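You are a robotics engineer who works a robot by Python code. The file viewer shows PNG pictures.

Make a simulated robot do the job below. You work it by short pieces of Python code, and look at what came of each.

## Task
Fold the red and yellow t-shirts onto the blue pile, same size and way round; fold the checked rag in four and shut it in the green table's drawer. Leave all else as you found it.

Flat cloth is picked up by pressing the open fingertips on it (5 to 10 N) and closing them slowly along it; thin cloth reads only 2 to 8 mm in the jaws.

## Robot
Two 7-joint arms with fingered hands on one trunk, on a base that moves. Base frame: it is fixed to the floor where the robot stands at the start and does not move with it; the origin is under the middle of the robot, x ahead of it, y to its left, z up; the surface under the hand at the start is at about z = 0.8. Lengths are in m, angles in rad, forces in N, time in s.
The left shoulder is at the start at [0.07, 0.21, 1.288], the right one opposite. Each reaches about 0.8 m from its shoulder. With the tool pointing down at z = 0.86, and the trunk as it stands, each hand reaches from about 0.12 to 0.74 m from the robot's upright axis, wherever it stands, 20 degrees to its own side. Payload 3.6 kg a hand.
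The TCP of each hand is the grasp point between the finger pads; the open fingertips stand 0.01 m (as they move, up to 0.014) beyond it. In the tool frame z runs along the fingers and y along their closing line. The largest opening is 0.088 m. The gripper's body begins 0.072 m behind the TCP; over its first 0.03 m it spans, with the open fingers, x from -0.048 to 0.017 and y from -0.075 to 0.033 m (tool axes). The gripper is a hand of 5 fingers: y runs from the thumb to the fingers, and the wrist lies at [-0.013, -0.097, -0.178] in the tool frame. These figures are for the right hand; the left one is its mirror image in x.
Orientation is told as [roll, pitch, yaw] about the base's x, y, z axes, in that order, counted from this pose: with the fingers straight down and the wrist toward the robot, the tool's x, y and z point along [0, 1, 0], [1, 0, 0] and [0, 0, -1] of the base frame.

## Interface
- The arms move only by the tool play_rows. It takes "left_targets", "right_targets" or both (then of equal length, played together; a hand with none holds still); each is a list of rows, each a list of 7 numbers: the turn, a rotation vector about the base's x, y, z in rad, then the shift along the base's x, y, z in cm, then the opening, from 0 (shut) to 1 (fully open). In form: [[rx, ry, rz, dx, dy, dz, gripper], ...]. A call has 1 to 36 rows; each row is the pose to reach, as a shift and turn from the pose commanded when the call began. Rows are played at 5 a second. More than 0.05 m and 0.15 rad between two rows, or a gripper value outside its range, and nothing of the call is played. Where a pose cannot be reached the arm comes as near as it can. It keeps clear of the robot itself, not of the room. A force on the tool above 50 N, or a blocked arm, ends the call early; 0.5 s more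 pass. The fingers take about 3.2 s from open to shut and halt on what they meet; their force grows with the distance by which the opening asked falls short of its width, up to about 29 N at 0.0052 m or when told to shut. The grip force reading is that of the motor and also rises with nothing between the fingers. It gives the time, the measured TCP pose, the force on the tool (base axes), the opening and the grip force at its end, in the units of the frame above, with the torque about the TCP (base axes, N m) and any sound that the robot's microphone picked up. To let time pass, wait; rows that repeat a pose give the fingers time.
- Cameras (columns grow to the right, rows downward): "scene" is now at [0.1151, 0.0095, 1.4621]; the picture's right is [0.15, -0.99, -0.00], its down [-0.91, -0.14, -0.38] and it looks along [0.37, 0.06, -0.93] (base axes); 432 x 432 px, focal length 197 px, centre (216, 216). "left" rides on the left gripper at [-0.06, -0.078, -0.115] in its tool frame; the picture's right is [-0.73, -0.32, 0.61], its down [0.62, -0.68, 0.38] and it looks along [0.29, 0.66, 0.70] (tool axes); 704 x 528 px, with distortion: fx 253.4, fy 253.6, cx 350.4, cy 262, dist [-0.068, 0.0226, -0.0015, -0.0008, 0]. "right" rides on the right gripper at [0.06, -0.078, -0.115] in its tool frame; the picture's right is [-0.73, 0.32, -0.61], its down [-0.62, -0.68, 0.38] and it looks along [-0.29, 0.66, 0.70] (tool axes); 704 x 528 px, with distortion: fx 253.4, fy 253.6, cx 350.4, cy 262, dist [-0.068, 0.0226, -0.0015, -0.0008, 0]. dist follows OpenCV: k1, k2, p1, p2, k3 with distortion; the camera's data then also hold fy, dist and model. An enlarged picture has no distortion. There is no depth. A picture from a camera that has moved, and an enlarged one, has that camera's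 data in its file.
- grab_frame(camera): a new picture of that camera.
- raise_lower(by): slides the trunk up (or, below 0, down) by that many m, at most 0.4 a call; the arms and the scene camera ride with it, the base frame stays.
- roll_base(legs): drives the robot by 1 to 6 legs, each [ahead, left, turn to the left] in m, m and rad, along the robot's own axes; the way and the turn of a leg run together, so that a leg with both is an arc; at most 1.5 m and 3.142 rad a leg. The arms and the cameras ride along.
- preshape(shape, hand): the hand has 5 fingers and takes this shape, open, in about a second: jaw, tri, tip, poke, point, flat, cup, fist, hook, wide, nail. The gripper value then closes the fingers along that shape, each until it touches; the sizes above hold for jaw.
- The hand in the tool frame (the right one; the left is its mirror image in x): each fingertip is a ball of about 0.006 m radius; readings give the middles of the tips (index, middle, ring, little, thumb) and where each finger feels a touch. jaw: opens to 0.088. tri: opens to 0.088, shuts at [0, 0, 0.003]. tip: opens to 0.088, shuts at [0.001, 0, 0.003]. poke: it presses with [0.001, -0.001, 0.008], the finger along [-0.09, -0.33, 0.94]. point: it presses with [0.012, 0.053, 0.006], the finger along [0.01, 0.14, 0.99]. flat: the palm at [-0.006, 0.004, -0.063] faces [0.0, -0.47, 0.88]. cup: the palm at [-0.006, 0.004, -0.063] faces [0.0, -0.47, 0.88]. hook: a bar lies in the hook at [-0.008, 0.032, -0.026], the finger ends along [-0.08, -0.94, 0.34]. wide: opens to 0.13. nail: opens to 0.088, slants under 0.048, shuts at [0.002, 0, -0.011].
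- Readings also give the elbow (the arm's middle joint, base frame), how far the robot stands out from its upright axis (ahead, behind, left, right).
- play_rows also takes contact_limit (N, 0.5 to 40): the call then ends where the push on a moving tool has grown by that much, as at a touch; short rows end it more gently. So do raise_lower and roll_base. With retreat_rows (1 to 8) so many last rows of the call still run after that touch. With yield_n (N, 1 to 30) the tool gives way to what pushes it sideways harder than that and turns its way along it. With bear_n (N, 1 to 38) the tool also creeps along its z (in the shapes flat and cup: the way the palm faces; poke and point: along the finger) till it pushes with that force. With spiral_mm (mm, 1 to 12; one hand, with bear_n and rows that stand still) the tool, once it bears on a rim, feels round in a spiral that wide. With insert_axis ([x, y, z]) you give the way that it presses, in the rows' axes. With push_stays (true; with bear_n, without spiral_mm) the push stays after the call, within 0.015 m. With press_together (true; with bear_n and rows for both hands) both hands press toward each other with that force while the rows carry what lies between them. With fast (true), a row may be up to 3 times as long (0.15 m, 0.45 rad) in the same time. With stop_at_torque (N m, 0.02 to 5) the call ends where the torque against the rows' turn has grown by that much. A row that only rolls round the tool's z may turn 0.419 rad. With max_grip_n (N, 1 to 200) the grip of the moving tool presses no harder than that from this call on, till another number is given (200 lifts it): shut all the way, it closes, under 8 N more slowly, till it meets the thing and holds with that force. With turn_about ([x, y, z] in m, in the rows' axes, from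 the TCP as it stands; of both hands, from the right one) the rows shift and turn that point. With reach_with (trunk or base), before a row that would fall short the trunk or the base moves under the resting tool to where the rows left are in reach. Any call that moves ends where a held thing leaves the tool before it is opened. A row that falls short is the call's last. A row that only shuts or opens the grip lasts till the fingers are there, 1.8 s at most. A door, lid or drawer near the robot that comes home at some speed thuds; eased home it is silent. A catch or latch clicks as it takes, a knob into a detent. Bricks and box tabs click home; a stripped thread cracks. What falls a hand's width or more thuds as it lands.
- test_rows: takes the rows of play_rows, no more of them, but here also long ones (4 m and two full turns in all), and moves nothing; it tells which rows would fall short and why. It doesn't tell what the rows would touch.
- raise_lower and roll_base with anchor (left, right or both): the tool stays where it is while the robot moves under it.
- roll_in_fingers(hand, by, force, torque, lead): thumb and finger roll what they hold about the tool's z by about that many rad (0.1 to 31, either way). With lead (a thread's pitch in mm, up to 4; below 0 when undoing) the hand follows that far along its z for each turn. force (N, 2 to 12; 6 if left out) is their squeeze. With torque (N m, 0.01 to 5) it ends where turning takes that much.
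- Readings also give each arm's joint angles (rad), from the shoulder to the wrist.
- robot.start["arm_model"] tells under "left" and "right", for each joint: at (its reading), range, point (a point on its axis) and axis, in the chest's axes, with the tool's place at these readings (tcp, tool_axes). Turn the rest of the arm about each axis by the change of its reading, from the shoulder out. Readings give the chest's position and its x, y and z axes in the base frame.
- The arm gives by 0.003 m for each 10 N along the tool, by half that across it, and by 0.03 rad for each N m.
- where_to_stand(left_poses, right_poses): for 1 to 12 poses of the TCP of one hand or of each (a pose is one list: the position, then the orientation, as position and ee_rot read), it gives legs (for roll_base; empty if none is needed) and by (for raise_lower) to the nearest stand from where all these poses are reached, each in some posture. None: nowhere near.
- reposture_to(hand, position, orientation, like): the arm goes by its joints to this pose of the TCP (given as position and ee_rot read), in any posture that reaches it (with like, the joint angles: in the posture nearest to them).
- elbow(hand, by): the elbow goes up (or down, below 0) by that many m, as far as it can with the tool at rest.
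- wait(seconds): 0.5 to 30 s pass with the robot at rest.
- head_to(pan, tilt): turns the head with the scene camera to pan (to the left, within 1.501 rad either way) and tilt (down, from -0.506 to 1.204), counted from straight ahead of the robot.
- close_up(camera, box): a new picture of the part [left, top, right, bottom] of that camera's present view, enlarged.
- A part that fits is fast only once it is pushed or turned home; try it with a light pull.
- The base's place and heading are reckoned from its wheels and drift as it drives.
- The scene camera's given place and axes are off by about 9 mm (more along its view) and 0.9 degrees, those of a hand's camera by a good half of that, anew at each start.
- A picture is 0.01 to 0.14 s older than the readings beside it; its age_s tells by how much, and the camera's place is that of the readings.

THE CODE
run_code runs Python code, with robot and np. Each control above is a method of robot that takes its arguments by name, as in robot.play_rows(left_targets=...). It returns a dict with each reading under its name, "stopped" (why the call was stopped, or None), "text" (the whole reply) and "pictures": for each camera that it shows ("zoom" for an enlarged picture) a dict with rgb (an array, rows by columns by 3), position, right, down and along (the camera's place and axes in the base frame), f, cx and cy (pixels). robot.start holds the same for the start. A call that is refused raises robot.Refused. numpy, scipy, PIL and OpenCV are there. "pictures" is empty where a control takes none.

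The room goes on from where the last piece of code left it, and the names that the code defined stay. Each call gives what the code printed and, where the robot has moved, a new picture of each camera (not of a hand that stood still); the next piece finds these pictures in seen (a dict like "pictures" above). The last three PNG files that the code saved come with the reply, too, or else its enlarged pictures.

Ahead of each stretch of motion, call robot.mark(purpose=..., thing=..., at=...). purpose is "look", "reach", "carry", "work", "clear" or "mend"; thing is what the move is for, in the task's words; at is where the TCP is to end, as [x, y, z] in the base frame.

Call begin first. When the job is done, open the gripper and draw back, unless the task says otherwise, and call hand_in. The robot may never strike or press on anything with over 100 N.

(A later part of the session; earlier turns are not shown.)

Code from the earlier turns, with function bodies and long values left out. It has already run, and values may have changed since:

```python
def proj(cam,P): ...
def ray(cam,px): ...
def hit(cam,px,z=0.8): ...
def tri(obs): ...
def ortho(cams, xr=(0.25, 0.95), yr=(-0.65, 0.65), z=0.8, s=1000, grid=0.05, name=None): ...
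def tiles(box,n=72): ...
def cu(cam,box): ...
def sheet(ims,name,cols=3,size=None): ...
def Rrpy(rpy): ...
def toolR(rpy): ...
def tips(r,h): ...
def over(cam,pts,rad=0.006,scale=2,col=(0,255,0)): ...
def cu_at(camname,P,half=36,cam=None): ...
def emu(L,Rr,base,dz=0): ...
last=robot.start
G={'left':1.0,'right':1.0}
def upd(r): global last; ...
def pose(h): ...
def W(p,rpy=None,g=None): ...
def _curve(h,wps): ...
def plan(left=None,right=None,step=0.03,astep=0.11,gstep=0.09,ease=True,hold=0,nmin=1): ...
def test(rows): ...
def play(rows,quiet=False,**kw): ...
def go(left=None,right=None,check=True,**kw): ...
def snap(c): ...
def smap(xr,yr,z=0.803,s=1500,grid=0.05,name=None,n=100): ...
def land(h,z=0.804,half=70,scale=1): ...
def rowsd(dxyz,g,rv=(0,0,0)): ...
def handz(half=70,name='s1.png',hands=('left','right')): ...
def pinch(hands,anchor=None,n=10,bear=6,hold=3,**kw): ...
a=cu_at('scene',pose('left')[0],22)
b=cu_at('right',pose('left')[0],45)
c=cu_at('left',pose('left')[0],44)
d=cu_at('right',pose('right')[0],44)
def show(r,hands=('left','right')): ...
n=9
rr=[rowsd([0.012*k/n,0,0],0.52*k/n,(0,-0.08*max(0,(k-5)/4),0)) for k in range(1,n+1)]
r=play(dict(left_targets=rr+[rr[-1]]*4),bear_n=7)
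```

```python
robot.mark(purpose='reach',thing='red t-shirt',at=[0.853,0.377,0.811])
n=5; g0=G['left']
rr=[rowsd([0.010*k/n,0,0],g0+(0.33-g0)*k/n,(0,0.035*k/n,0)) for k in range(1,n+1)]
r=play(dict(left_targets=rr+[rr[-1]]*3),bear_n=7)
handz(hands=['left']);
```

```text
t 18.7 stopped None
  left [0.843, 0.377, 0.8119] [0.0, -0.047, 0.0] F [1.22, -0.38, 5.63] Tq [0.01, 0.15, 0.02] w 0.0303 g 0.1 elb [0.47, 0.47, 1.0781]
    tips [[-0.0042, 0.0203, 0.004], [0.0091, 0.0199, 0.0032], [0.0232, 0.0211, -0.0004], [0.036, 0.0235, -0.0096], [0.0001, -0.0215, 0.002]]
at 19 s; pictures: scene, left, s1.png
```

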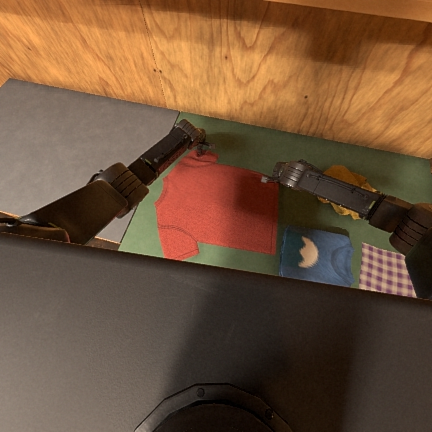

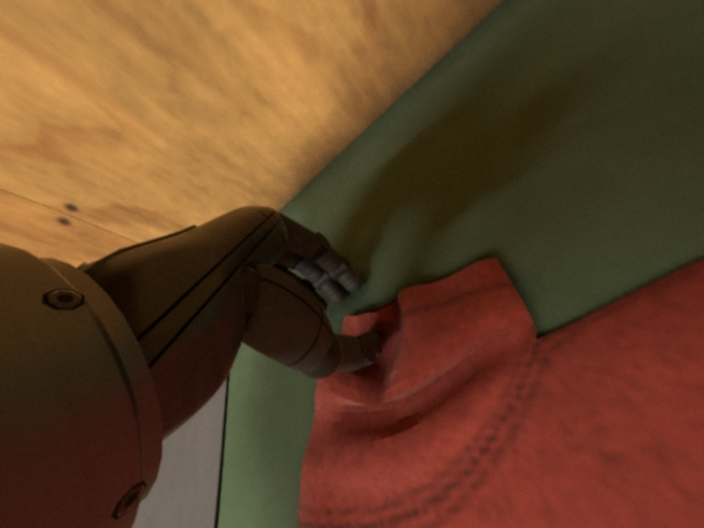

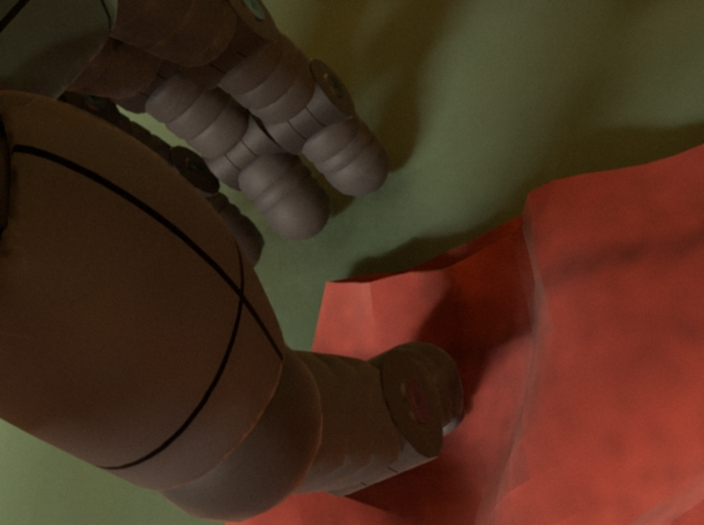

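```python
n=8; g0=G['left']
rr=[rowsd([0.013*min(1,k/(n-1)),0,0],g0*(1-k/n),(0,0.025*min(1,k/3),0)) for k in range(1,n+1)]
r=play(dict(left_targets=rr+[rr[-1]]*3),bear_n=7,max_grip_n=16)
handz(half=44);
```

```text
t 21.7 stopped None
  left [0.8556, 0.3763, 0.8123] [-0.003, -0.023, 0.0] F [-1.5, -0.5, 6.49] Tq [0.03, -0.02, 0.02] w 0.0 g 16.0 elb [0.488, 0.451, 1.095]
    tips [[-0.0047, 0.0028, 0.0044], [0.007, 0.0012, 0.004], [0.0232, -0.0019, 0.0009], [0.0357, -0.0004, -0.01], [0.0017, -0.0063, 0.0042]]
at 22 s; pictures: scene, left, s1.png
```

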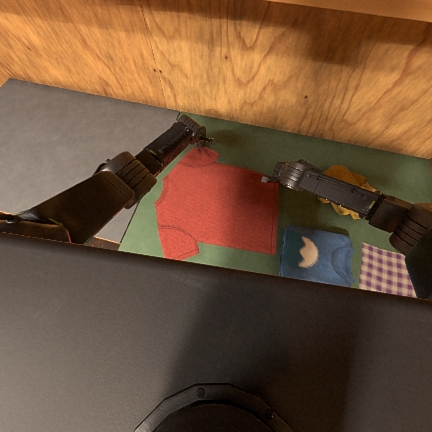

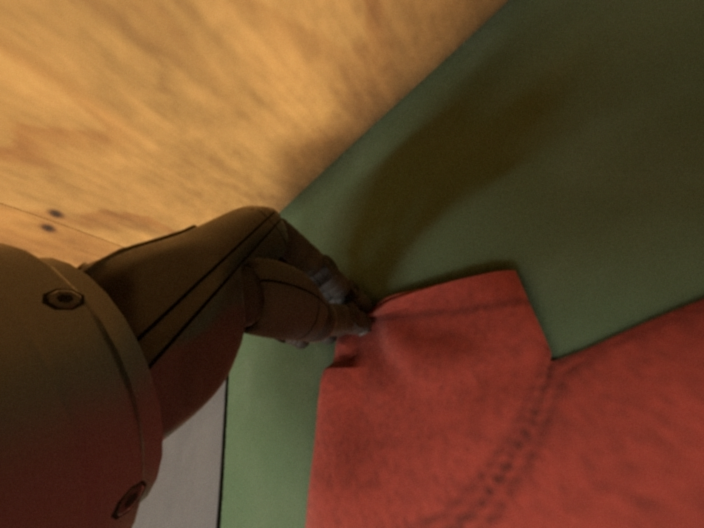

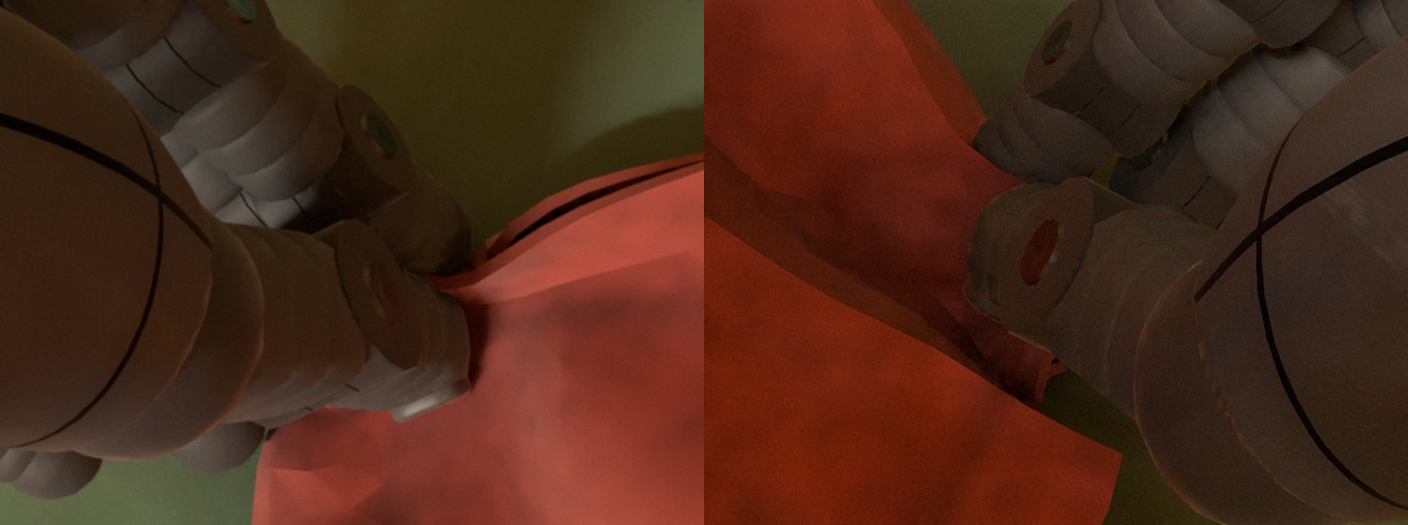

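```python
robot.mark(purpose='work',thing='red t-shirt',at=[0.54,0.385,0.82])
r=go(left=[W([0.852,0.376,0.83]),W([0.842,0.376,0.865])],right=[W([0.735,0.072,0.82]),W([0.731,0.072,0.836])],step=0.014)
handz(half=70);
smap((0.38,0.93),(-0.0,0.58),s=1400,name='o1.png');
```

```text
t 23.4 stopped None
  left [0.8415, 0.3771, 0.8611] [-0.004, -0.021, 0.0] F [0.0, 0.2, -0.8] Tq [-0.03, -0.03, -0.02] w 0.0 g 15.8 elb [0.467, 0.493, 1.079]
    tips [[-0.0045, 0.0023, 0.0027], [0.007, 0.0012, 0.004], [0.0232, -0.0019, 0.0009], [0.0357, -0.0004, -0.01], [0.0017, -0.0063, 0.0042]]
  right [0.731, 0.0718, 0.8331] [0.0, -0.004, 0.002] F [0.5, 0.2, -0.2] Tq [-0.01, 0.03, -0.04] w 0.0007 g 28.7 elb [0.455, -0.148, 1.122]
    tips [[0.0062, 0.0119, 0.0047], [-0.008, 0.0041, 0.0022], [-0.0246, 0.001, 0.0003], [-0.0365, 0.0037, -0.0092], [0.0029, 0.0022, -0.0013]]
at 23 s; pictures: scene, right, left, s1.png, o1.png
```

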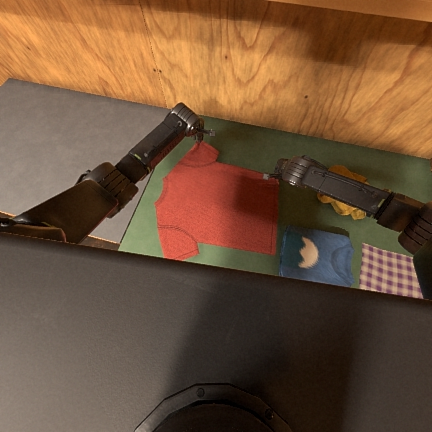

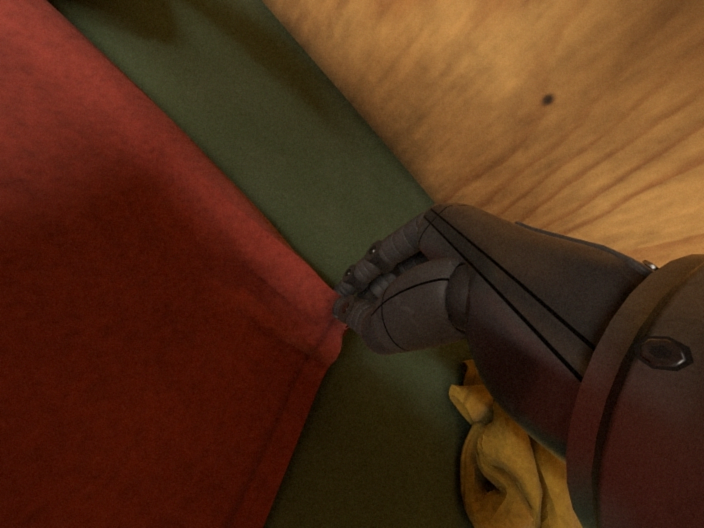

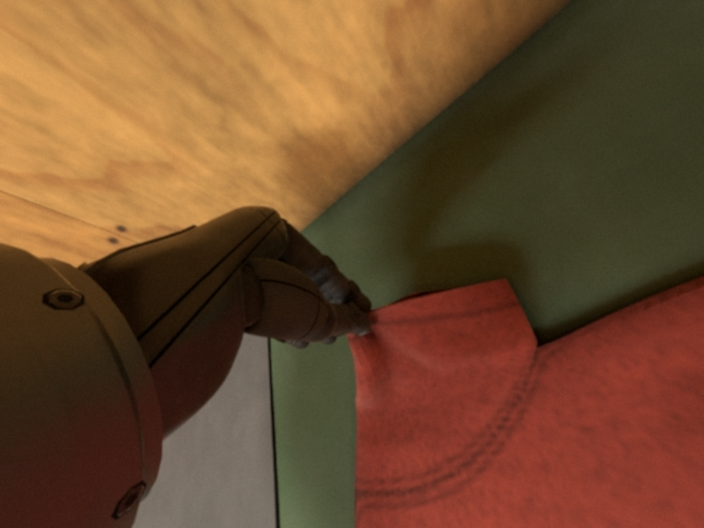

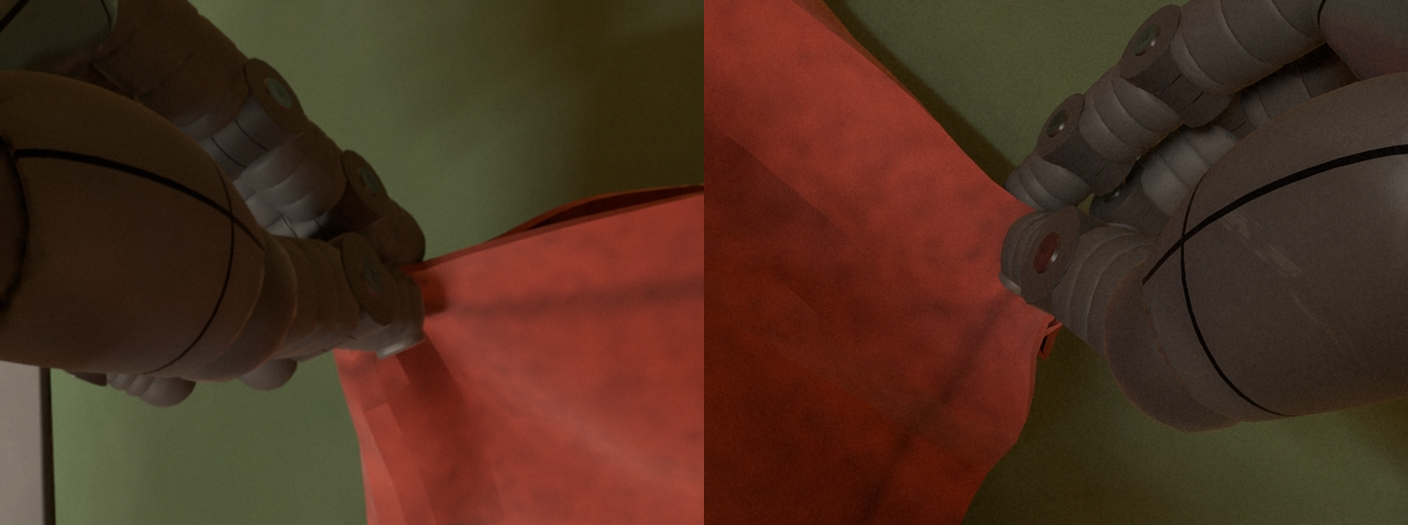

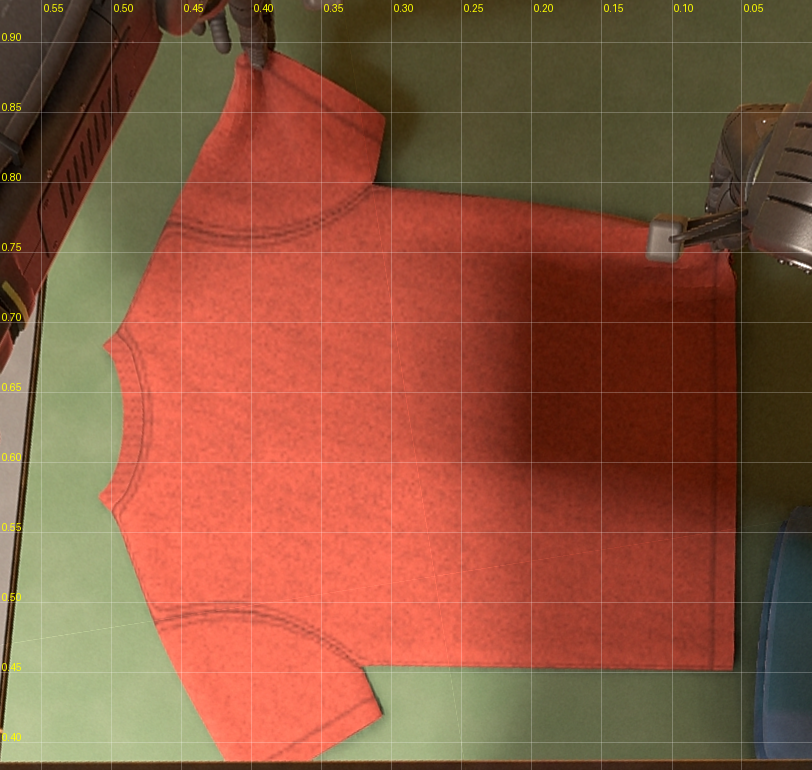

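```python
def arcW(cx,y,a,b,angs,pitches,z0=0.809,sgn=1,yaw=0):
    return [W([cx+sgn*a*np.cos(np.radians(t)),y,z0+b*np.sin(np.radians(t))],[0,p,yaw]) for t,p in zip(angs,pitches)]
angs=[50,75,100,125,150,165]; pit=[-0.08,-0.18,-0.28,-0.38,-0.46,-0.5]
L=arcW(0.707,0.380,0.152,0.125,angs,pit); Rr=arcW(0.695,0.072,0.057,0.05,angs,pit)
r=go(left=L,right=Rr,step=0.02,hold=1)
handz(half=110);
smap((0.38,0.93),(-0.0,0.58),s=1400,name='o1.png');
```

```text
t 27.7 stopped None
  left [0.56, 0.38, 0.8421] [0.007, -0.501, -0.002] F [-1.0, 0.9, 0.6] Tq [-0.05, -0.01, -0.09] w 0.0 g 15.6 elb [0.192, 0.593, 1.032]
    tips [[-0.0045, 0.0023, 0.0027], [0.007, 0.0012, 0.004], [0.0232, -0.0019, 0.0009], [0.0357, -0.0004, -0.01], [0.0017, -0.0063, 0.0042]]
  right [0.6396, 0.0716, 0.8221] [0.004, -0.494, -0.003] F [1.2, 0.0, 0.8] Tq [0.03, 0.18, -0.01] w 0.0 g 29.2 elb [0.372, -0.177, 1.077]
    tips [[0.0041, 0.013, 0.0055], [-0.0091, 0.0031, 0.0015], [-0.0246, 0.001, 0.0003], [-0.0358, 0.0038, -0.0105], [0.0029, 0.0022, -0.0013]]
at 29 s; pictures: scene, right, left, s1.png, o1.png
```

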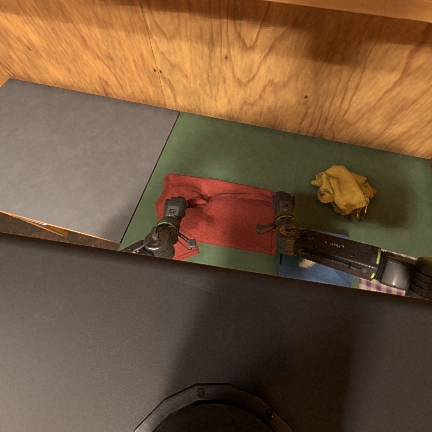

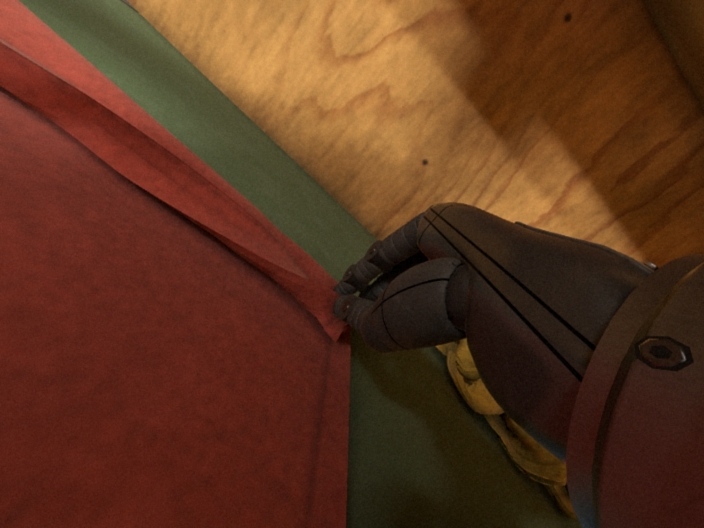

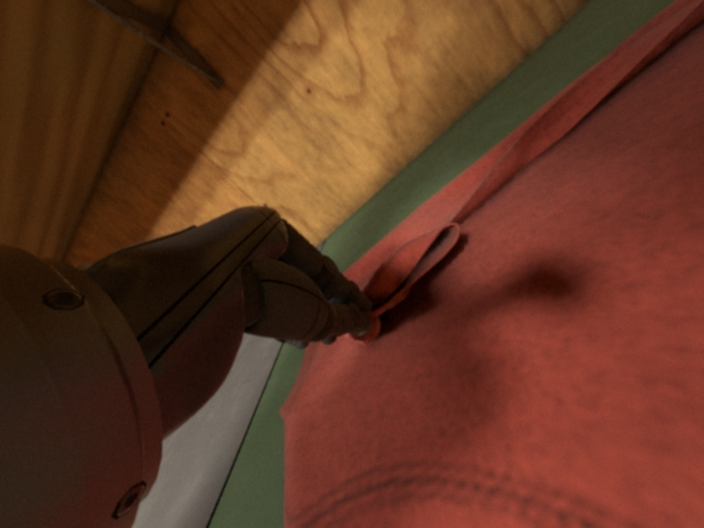

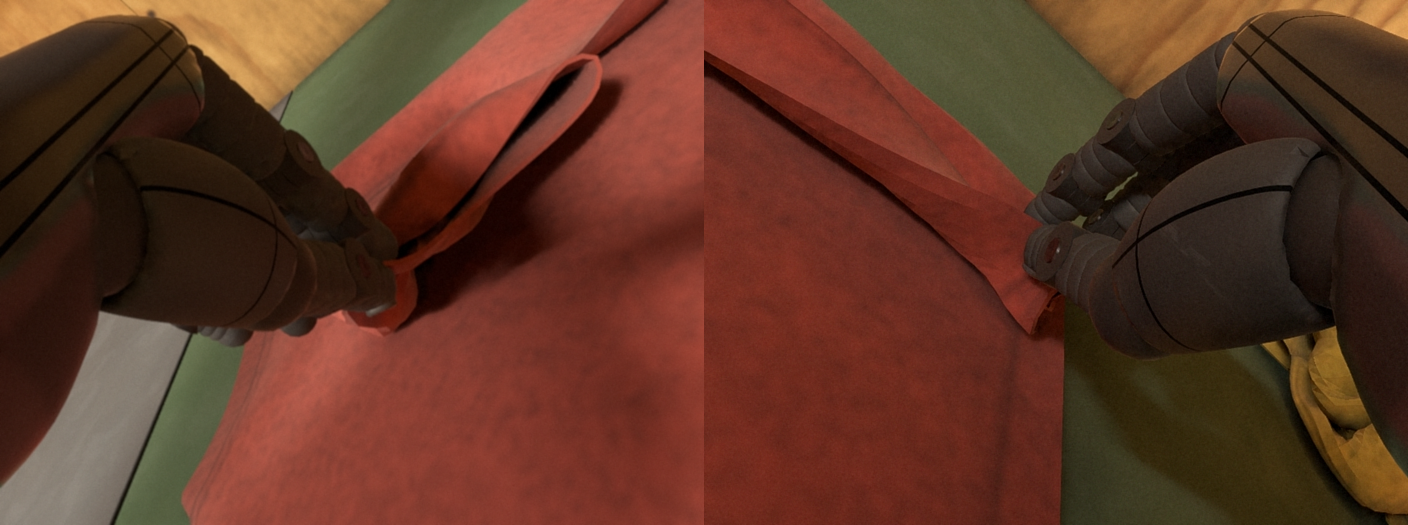

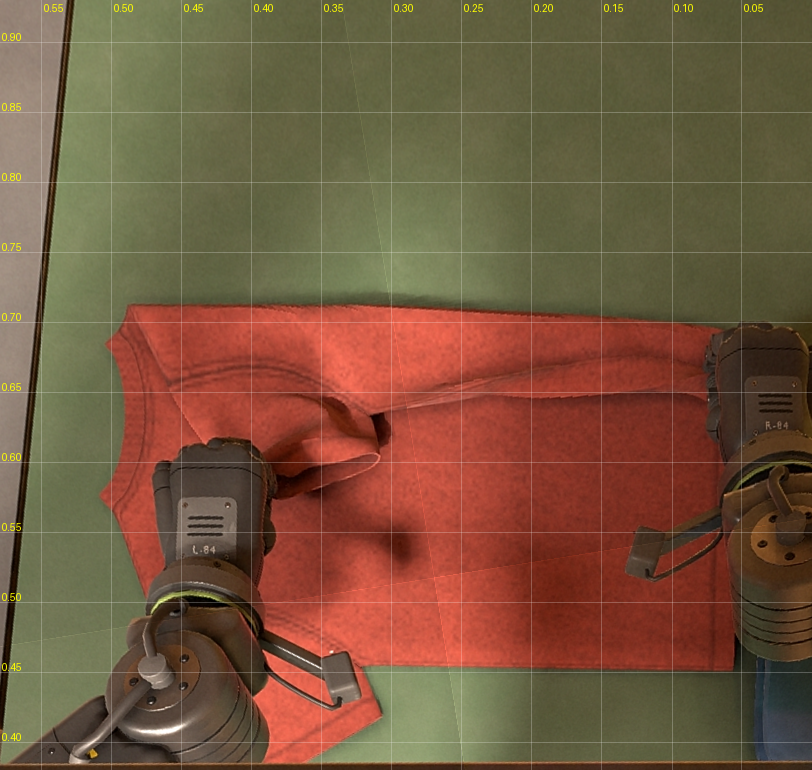

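```python
r=go(left=[W([0.551,0.380,0.826],[0,-0.5,0],0.0),W([0.546,0.380,0.826],[0,-0.45,0],0.15),W([0.535,0.381,0.828],[0,-0.35,0],0.33),W([0.515,0.383,0.835],[0,-0.25,0],0.38)],
     right=[W([0.639,0.072,0.821],[0,-0.5,0],0.0),W([0.635,0.072,0.822],[0,-0.42,0],0.15),W([0.622,0.072,0.822],[0,-0.28,0],0.3),W([0.595,0.073,0.823],[0,-0.15,0],0.34)],step=0.012,gstep=0.05,astep=0.06)
handz(half=110);
smap((0.38,0.78),(-0.0,0.58),s=1600,name='o1.png');
```

```text
t 32.0 stopped None
  left [0.5146, 0.3829, 0.8349] [-0.004, -0.248, 0.004] F [-0.3, -0.5, 0.8] Tq [0.08, 0.02, 0.03] w 0.0326 g 0.0 elb [0.194, 0.6161, 1.048]
    tips [[-0.0053, 0.0221, 0.0027], [0.0094, 0.0232, 0.003], [0.0228, 0.0231, -0.0002], [0.0365, 0.0229, -0.0096], [-0.0005, -0.0234, 0.0018]]
  right [0.5954, 0.0729, 0.823] [0.0, -0.152, -0.003] F [0.8, -0.1, 0.0] Tq [0.05, 0.06, -0.03] w 0.0282 g 0.1 elb [0.377, -0.193, 1.096]
    tips [[0.0047, 0.0202, 0.003], [-0.0089, 0.0218, 0.0026], [-0.023, 0.0214, 0.0004], [-0.036, 0.0236, -0.0104], [-0.0007, -0.0211, 0.0028]]
at 32 s; pictures: scene, right, left, s1.png, o1.png
```

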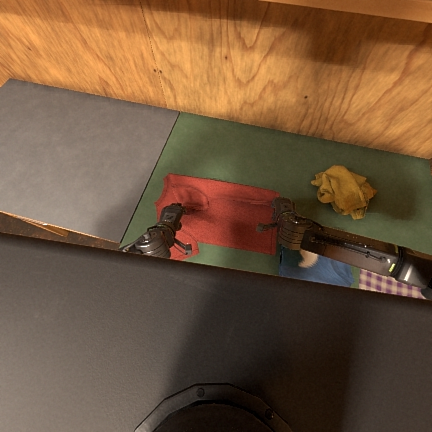

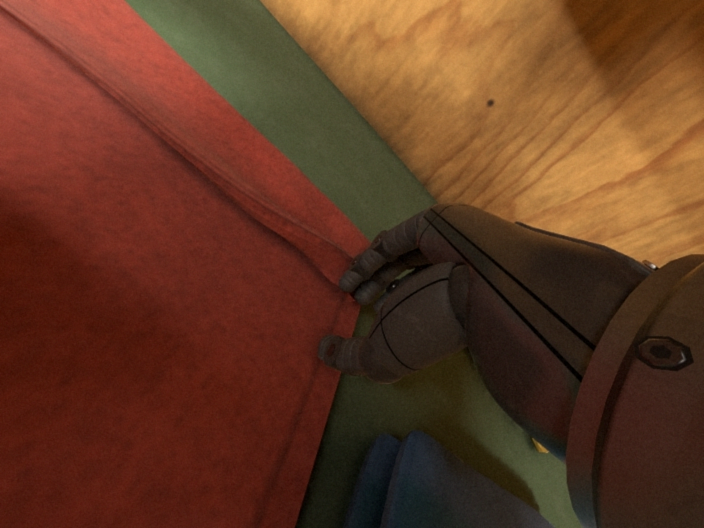

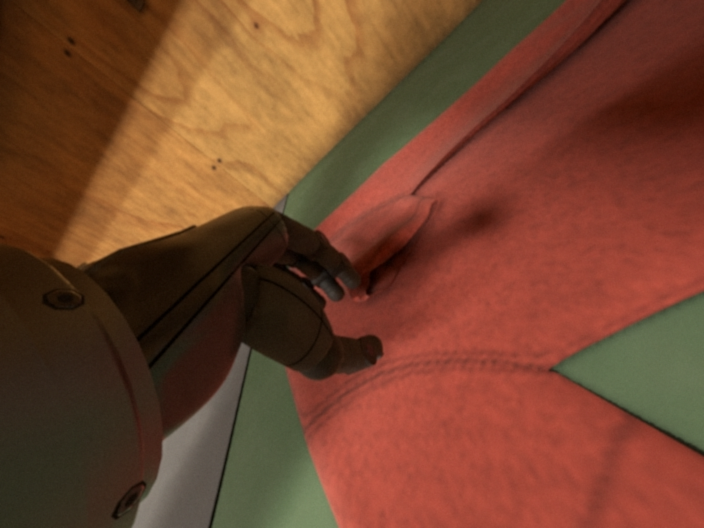

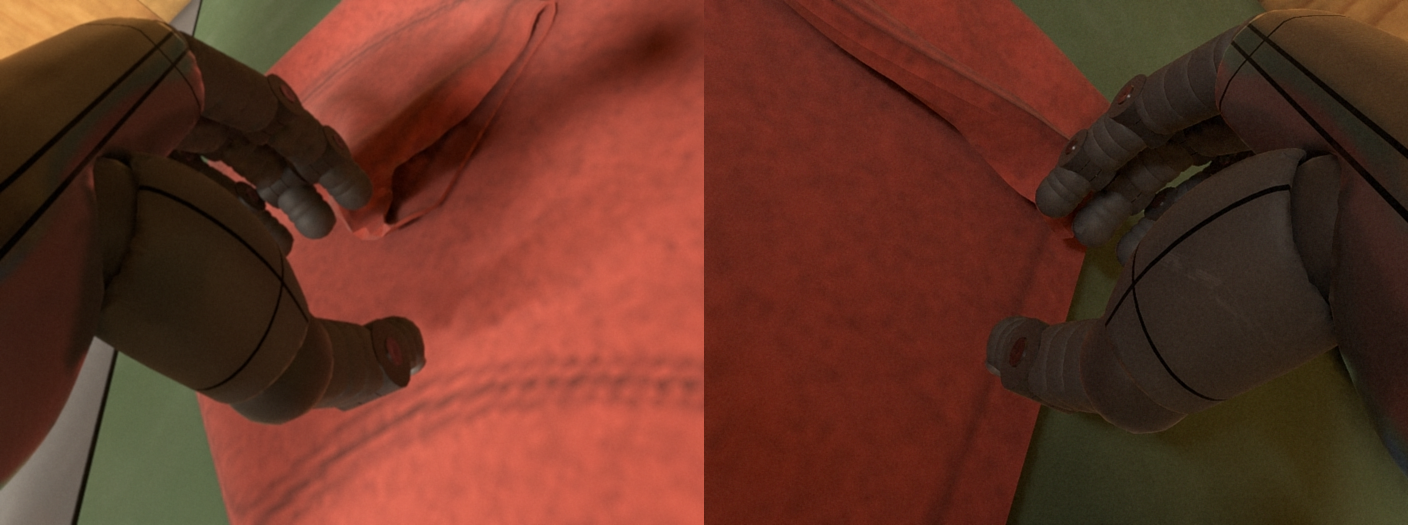

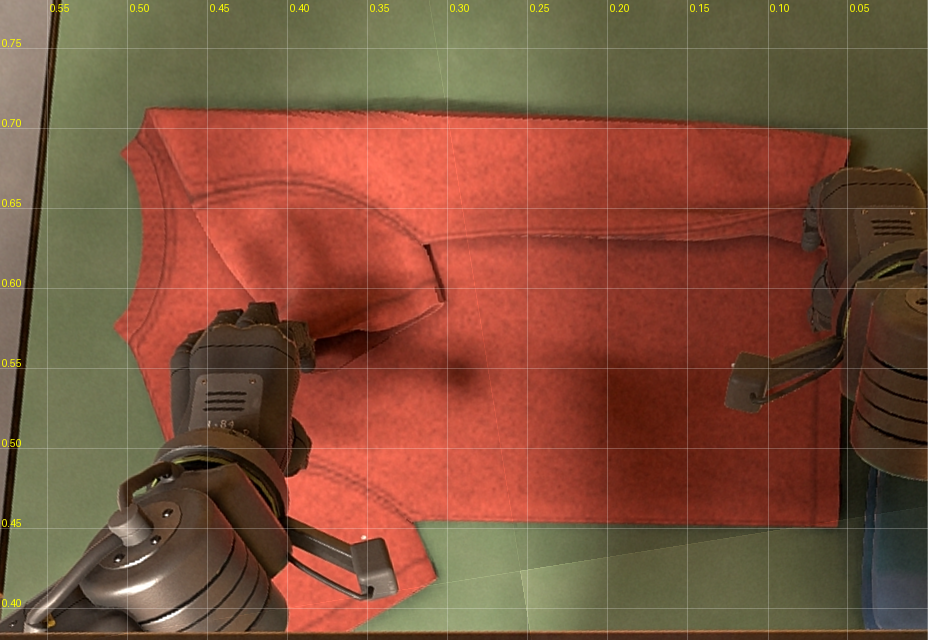

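```python
robot.mark(purpose='reach',thing='red t-shirt',at=[0.374,0.398,0.812])
r=go(left=[W([0.45,0.392,0.85],[0,-0.13,0],0.34),W([0.374,0.398,0.832],[0,-0.035,0],0.30)],
     right=[W([0.52,0.085,0.848],[0,-0.09,0],0.32),W([0.454,0.091,0.832],[0,-0.035,0],0.30)],step=0.025,hold=2)
il,cl=land('left'); ir,cr=land('right')
sheet([il,ir],'s1.png',cols=2)
```

```text
t 34.9 stopped None
  left [0.3746, 0.3985, 0.8318] [0.002, -0.037, 0.002] F [0.07, 0.12, -0.04] Tq [0.07, 0.0, 0.06] w 0.0272 g 0.3 elb [0.138, 0.652, 1.103]
    tips [[-0.0047, 0.0184, 0.002], [0.0088, 0.0186, 0.0032], [0.0228, 0.0196, 0.0003], [0.0358, 0.0208, -0.0094], [0.0002, -0.0202, 0.003]]
  right [0.4537, 0.0912, 0.8319] [-0.003, -0.037, 0.002] F [0.52, -0.06, 0.2] Tq [0.0, 0.06, -0.03] w 0.0275 g 0.1 elb [0.323, -0.203, 1.079]
    tips [[0.0047, 0.0202, 0.003], [-0.0091, 0.0202, 0.0035], [-0.023, 0.0205, 0.0002], [-0.036, 0.022, -0.0104], [0.0001, -0.02, 0.0024]]
at 35 s; pictures: scene, right, left, s1.png
```

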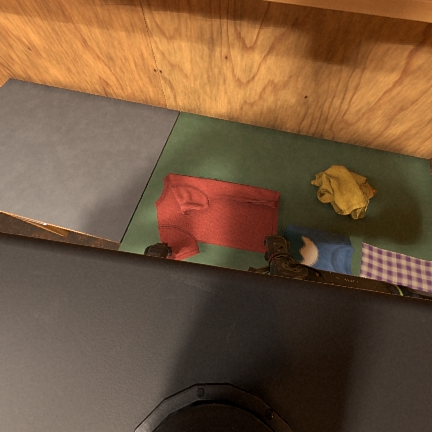

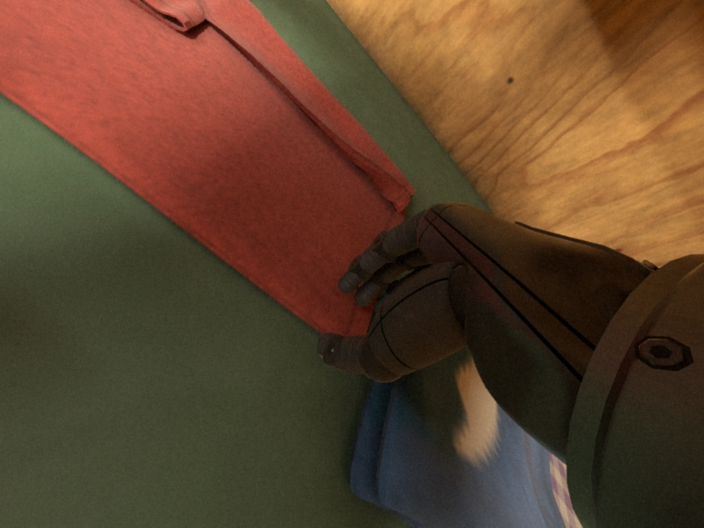

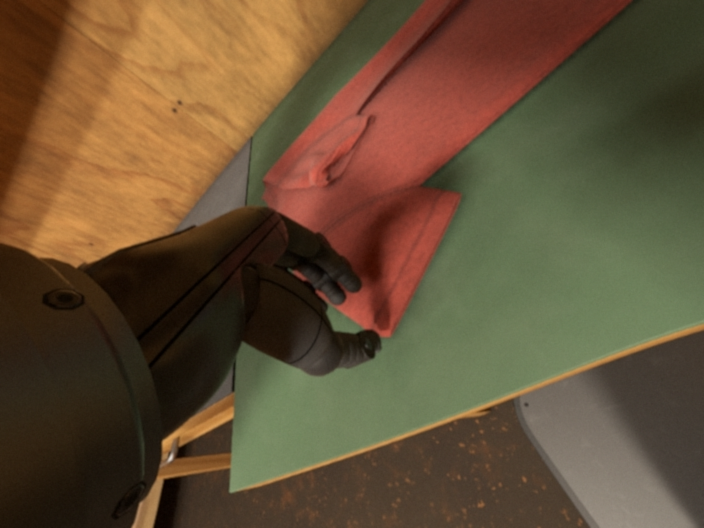

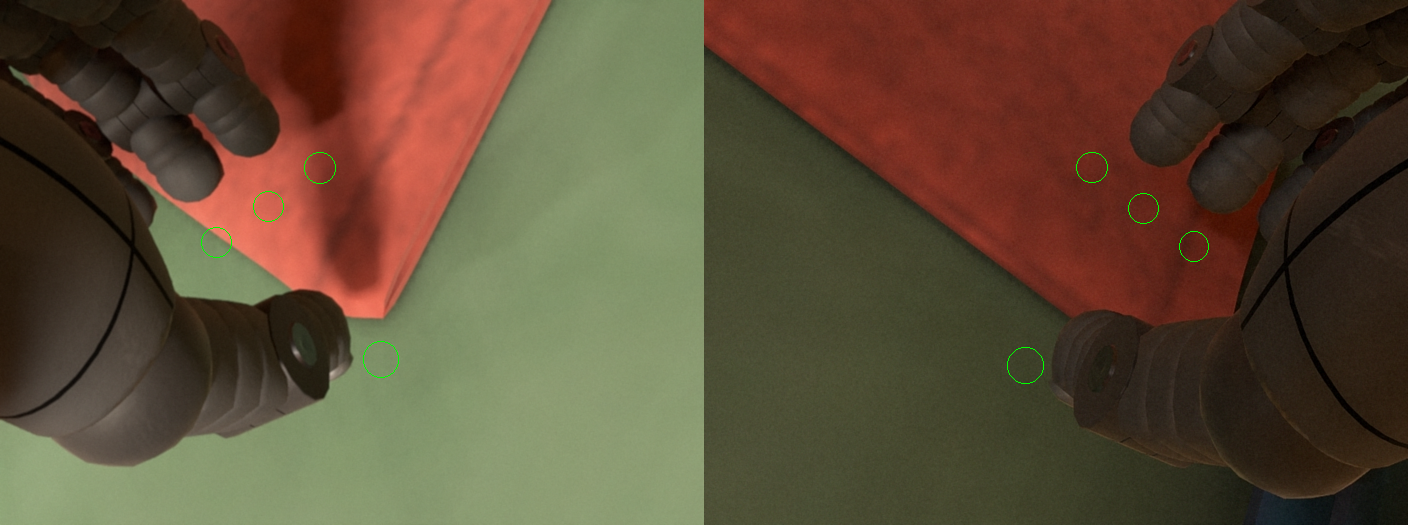

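```python
def press(d,bear=7,extra=5):
    fr=[0.4,0.8,1]+[1]*extra
    return play({h+'_targets':[rowsd(np.array(v)*k,G[h]) for k in fr] for h,v in d.items()},bear_n=bear)
r=press(dict(left=[-0.002,0.001,-0.018],right=[0,0,-0.018]))
handz(half=50);
print('base corner',hit(seen['left'],(516,402),0.25),hit(seen['left'],(516,402),0.15))
```

```text
t 37.2 stopped None
  left [0.3736, 0.3987, 0.8108] [0.0, -0.038, 0.002] F [1.19, 0.09, 9.07] Tq [0.03, 0.15, 0.01] w 0.0265 g 0.0 elb [0.136, 0.6461, 1.097]
    tips [[-0.0047, 0.0184, 0.002], [0.0088, 0.0186, 0.0032], [0.0228, 0.0196, 0.0003], [0.0358, 0.0208, -0.0094], [0.0002, -0.0202, 0.003]]
  right [0.4543, 0.0912, 0.8107] [-0.002, -0.037, 0.002] F [0.02, -0.07, 8.82] Tq [0.02, 0.06, 0.0] w 0.0272 g 0.1 elb [0.32, -0.199, 1.074]
    tips [[0.0046, 0.0187, 0.0031], [-0.0105, 0.0187, 0.0032], [-0.023, 0.0205, 0.0002], [-0.036, 0.022, -0.0104], [-0.0004, -0.0205, 0.002]]
  | left_touch: [-, -, -, -, [-0.0032, -0.0216, 0.0104]]
  | right_touch: [-, -, -, -, [0.0035, -0.0235, 0.01]]
base corner [0.3392482  0.42025384 0.25      ] [0.34608511 0.43210598 0.15      ]
at 37 s; pictures: scene, right, left, s1.png
```

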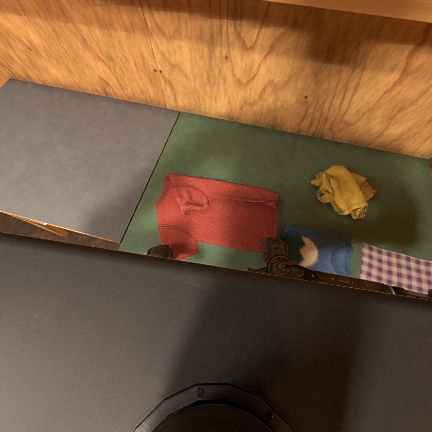

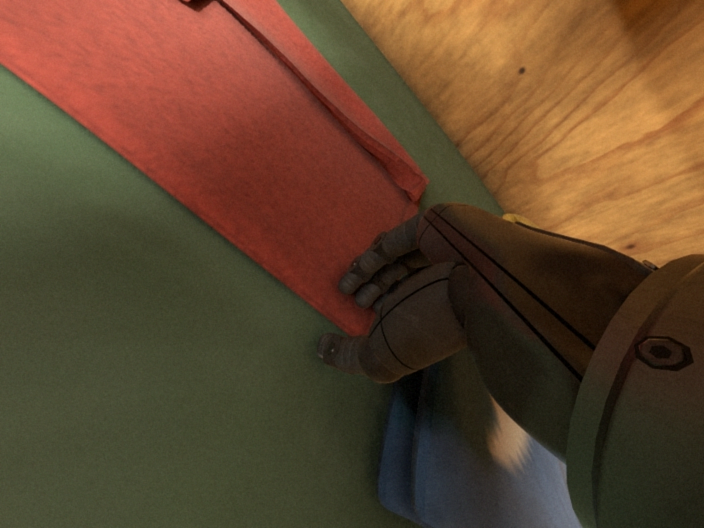

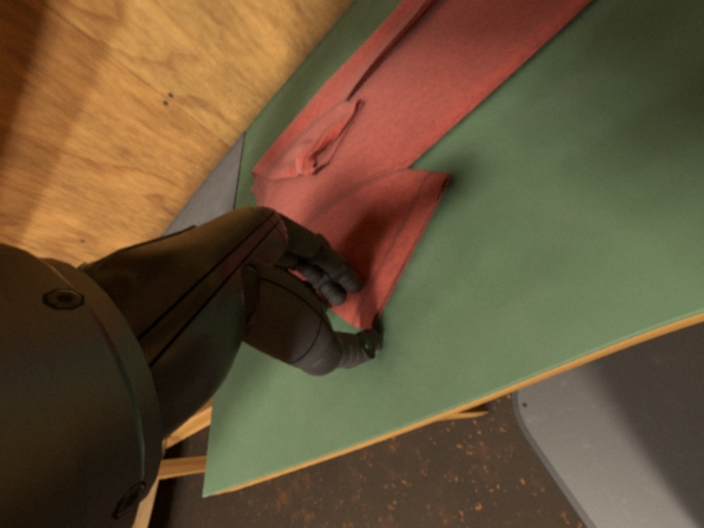

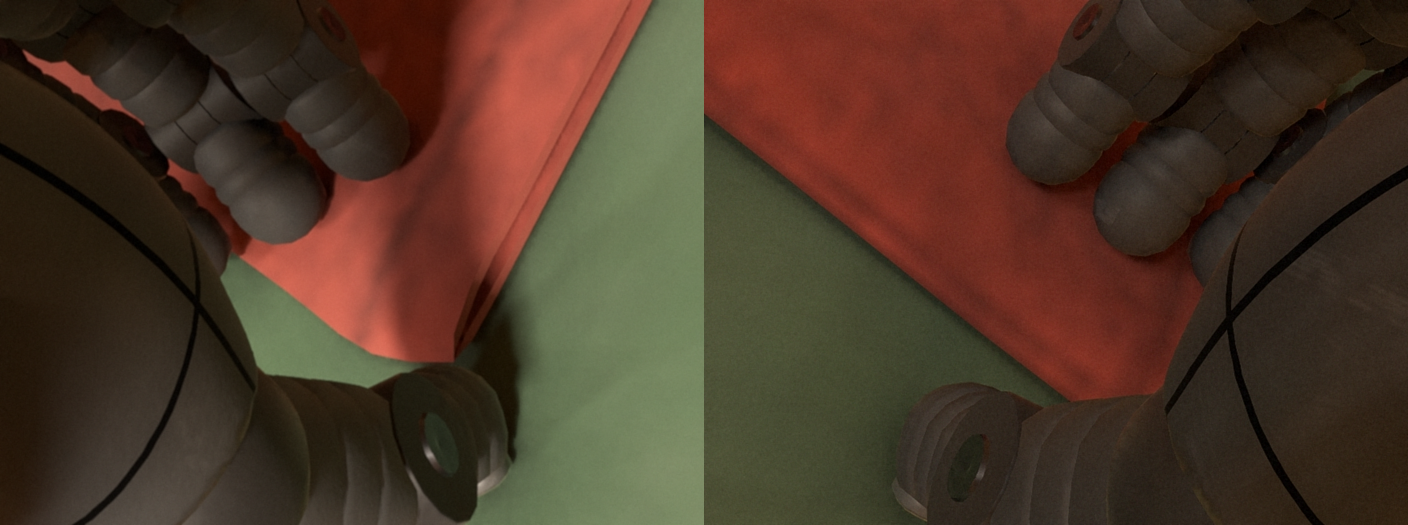

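```python
def pinch(hands,anchor=None,n=9,bear=7,hold=3,dp=None,grip=16,**kw):
    rows={}
    for h in hands:
        Rm=toolR(pose(h)[1]); y=Rm[:,1].copy(); y[2]=0; a=(anchor or {}).get(h,0); g0=G[h]; rr=[]
        for k in range(1,n+1):
            g=g0*(1-k/n); s=a*min(g0-g,g0-0.03)*0.088/2
            rr.append(rowsd(y*s,g,Rm[:,0]*(dp or {}).get(h,0)*min(1,k/2)))
        rows[h+'_targets']=rr+[rr[-1]]*hold
    return play(rows,bear_n=bear,max_grip_n=grip,**kw)
r=pinch(['left','right'],dict(left=1,right=1),dp=dict(left=0.015))
handz(half=50);
```

```text
t 39.7 stopped stopped in row 9 (right hand): the held thing left the tool; the commanded pose is now the measured one
  left [0.3834, 0.399, 0.811] [0.002, -0.021, 0.002] F [-0.3, 0.2, 3.2] Tq [0.0, 0.02, 0.0] w 0.0034 g 15.8 elb [0.142, 0.645, 1.0931]
    tips [[-0.0046, 0.0068, 0.0032], [0.0089, 0.0025, 0.0012], [0.0234, 0.0026, 0.0002], [0.0355, 0.0035, -0.0103], [-0.0004, -0.0012, -0.0003]]
  right [0.4652, 0.0919, 0.8113] [-0.002, -0.04, 0.002] F [1.0, -0.3, 6.8] Tq [-0.02, 0.02, -0.03] w 0.0 g 0.0 elb [0.324, -0.197, 1.074]
    tips [[0.0046, 0.0072, 0.0042], [-0.0089, 0.0049, 0.0029], [-0.0229, 0.0003, 0.0017], [-0.0356, 0.0022, -0.0101], [-0.0002, -0.0006, 0.0032]]
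  | stopped in row 9 (right hand): the held thing left the tool; the commanded pose is now the measured one
at 41 s; pictures: scene, right, left, s1.png
```

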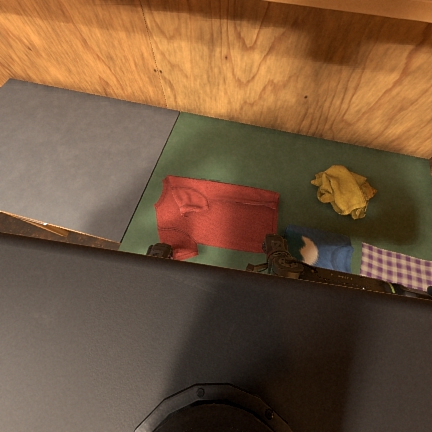

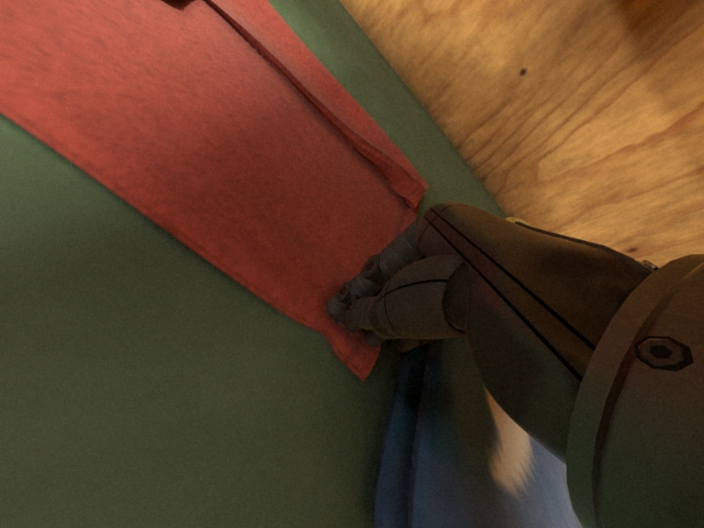

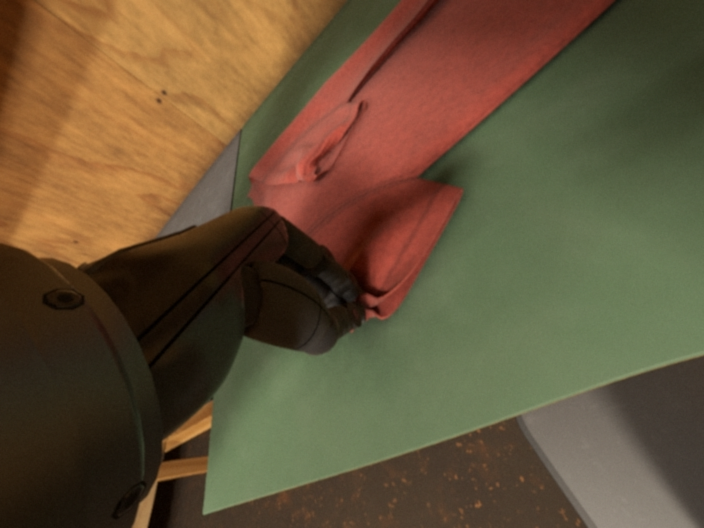

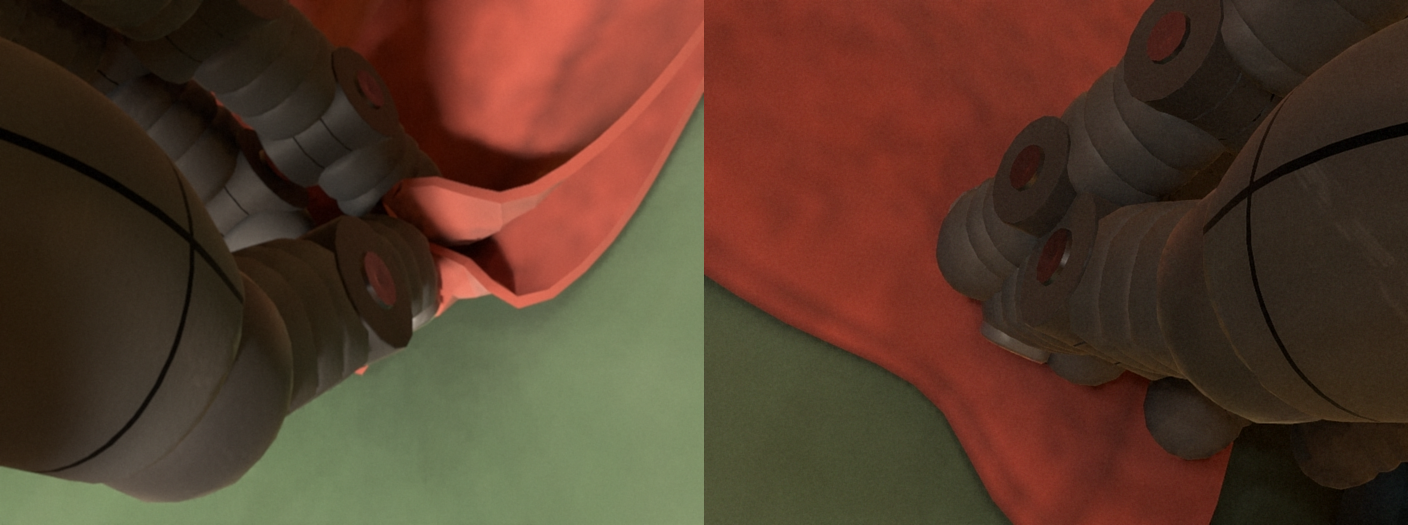

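```python
robot.mark(purpose='mend',thing='red t-shirt',at=[0.4765,0.092,0.811])
G['right']=0.0
r=go(right=[W([0.466,0.092,0.822],[0,-0.03,0],0.05),W([0.4765,0.092,0.824],[0,0,0],0.40),W([0.4765,0.092,0.818],[0,0,0],0.40)],step=0.008,gstep=0.07,hold=1)
r=press(dict(right=[0,0,-0.005]),bear=10,extra=4)
c1=cu_at('right',pose('right')[0],55)
g0=G['right']; n=5
rr=[rowsd([0,0,0],g0+(0.2-g0)*k/n,(0,-0.012*k/n,0)) for k in range(1,n+1)]
r=play(dict(right_targets=rr),bear_n=10)
c2=cu_at('right',pose('right')[0],55)
sheet([c1,c2],'s1.png',cols=2)
```

```text
t 43.4 stopped None
  right [0.4767, 0.0915, 0.816] [-0.002, -0.003, 0.002] F [0.4, 0.4, -0.1] Tq [-0.04, 0.01, -0.03] w 0.0343 g 0.1 elb [0.332, -0.197, 1.077]
    tips [[0.0051, 0.0229, 0.0027], [-0.0097, 0.0245, 0.0039], [-0.0236, 0.0241, -0.0003], [-0.0362, 0.0249, -0.0095], [0.0, -0.0241, 0.0035]]
t 45.3 stopped None
  right [0.4768, 0.0917, 0.8113] [0.0, -0.005, 0.0] F [0.82, -1.69, 13.16] Tq [0.02, -0.08, -0.04] w 0.0337 g 0.0 elb [0.33, -0.196, 1.075]
    tips [[0.0044, 0.0231, 0.0038], [-0.0086, 0.0229, 0.003], [-0.0236, 0.0241, -0.0003], [-0.0362, 0.0249, -0.0095], [0.0, -0.0241, 0.0035]]
t 47.5 stopped None
  right [0.4779, 0.0923, 0.8099] [0.003, -0.017, 0.0] F [2.6, 0.0, 12.9] Tq [0.01, -0.07, -0.06] w 0.0139 g 1.0 elb [0.329, -0.196, 1.074]
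    tips [[0.0046, 0.0104, 0.0021], [-0.0084, 0.012, 0.0019], [-0.0232, 0.0087, -0.0005], [-0.0364, 0.0099, -0.0093], [0.0009, -0.0068, 0.0004]]
at 48 s; pictures: scene, right, s1.png
```

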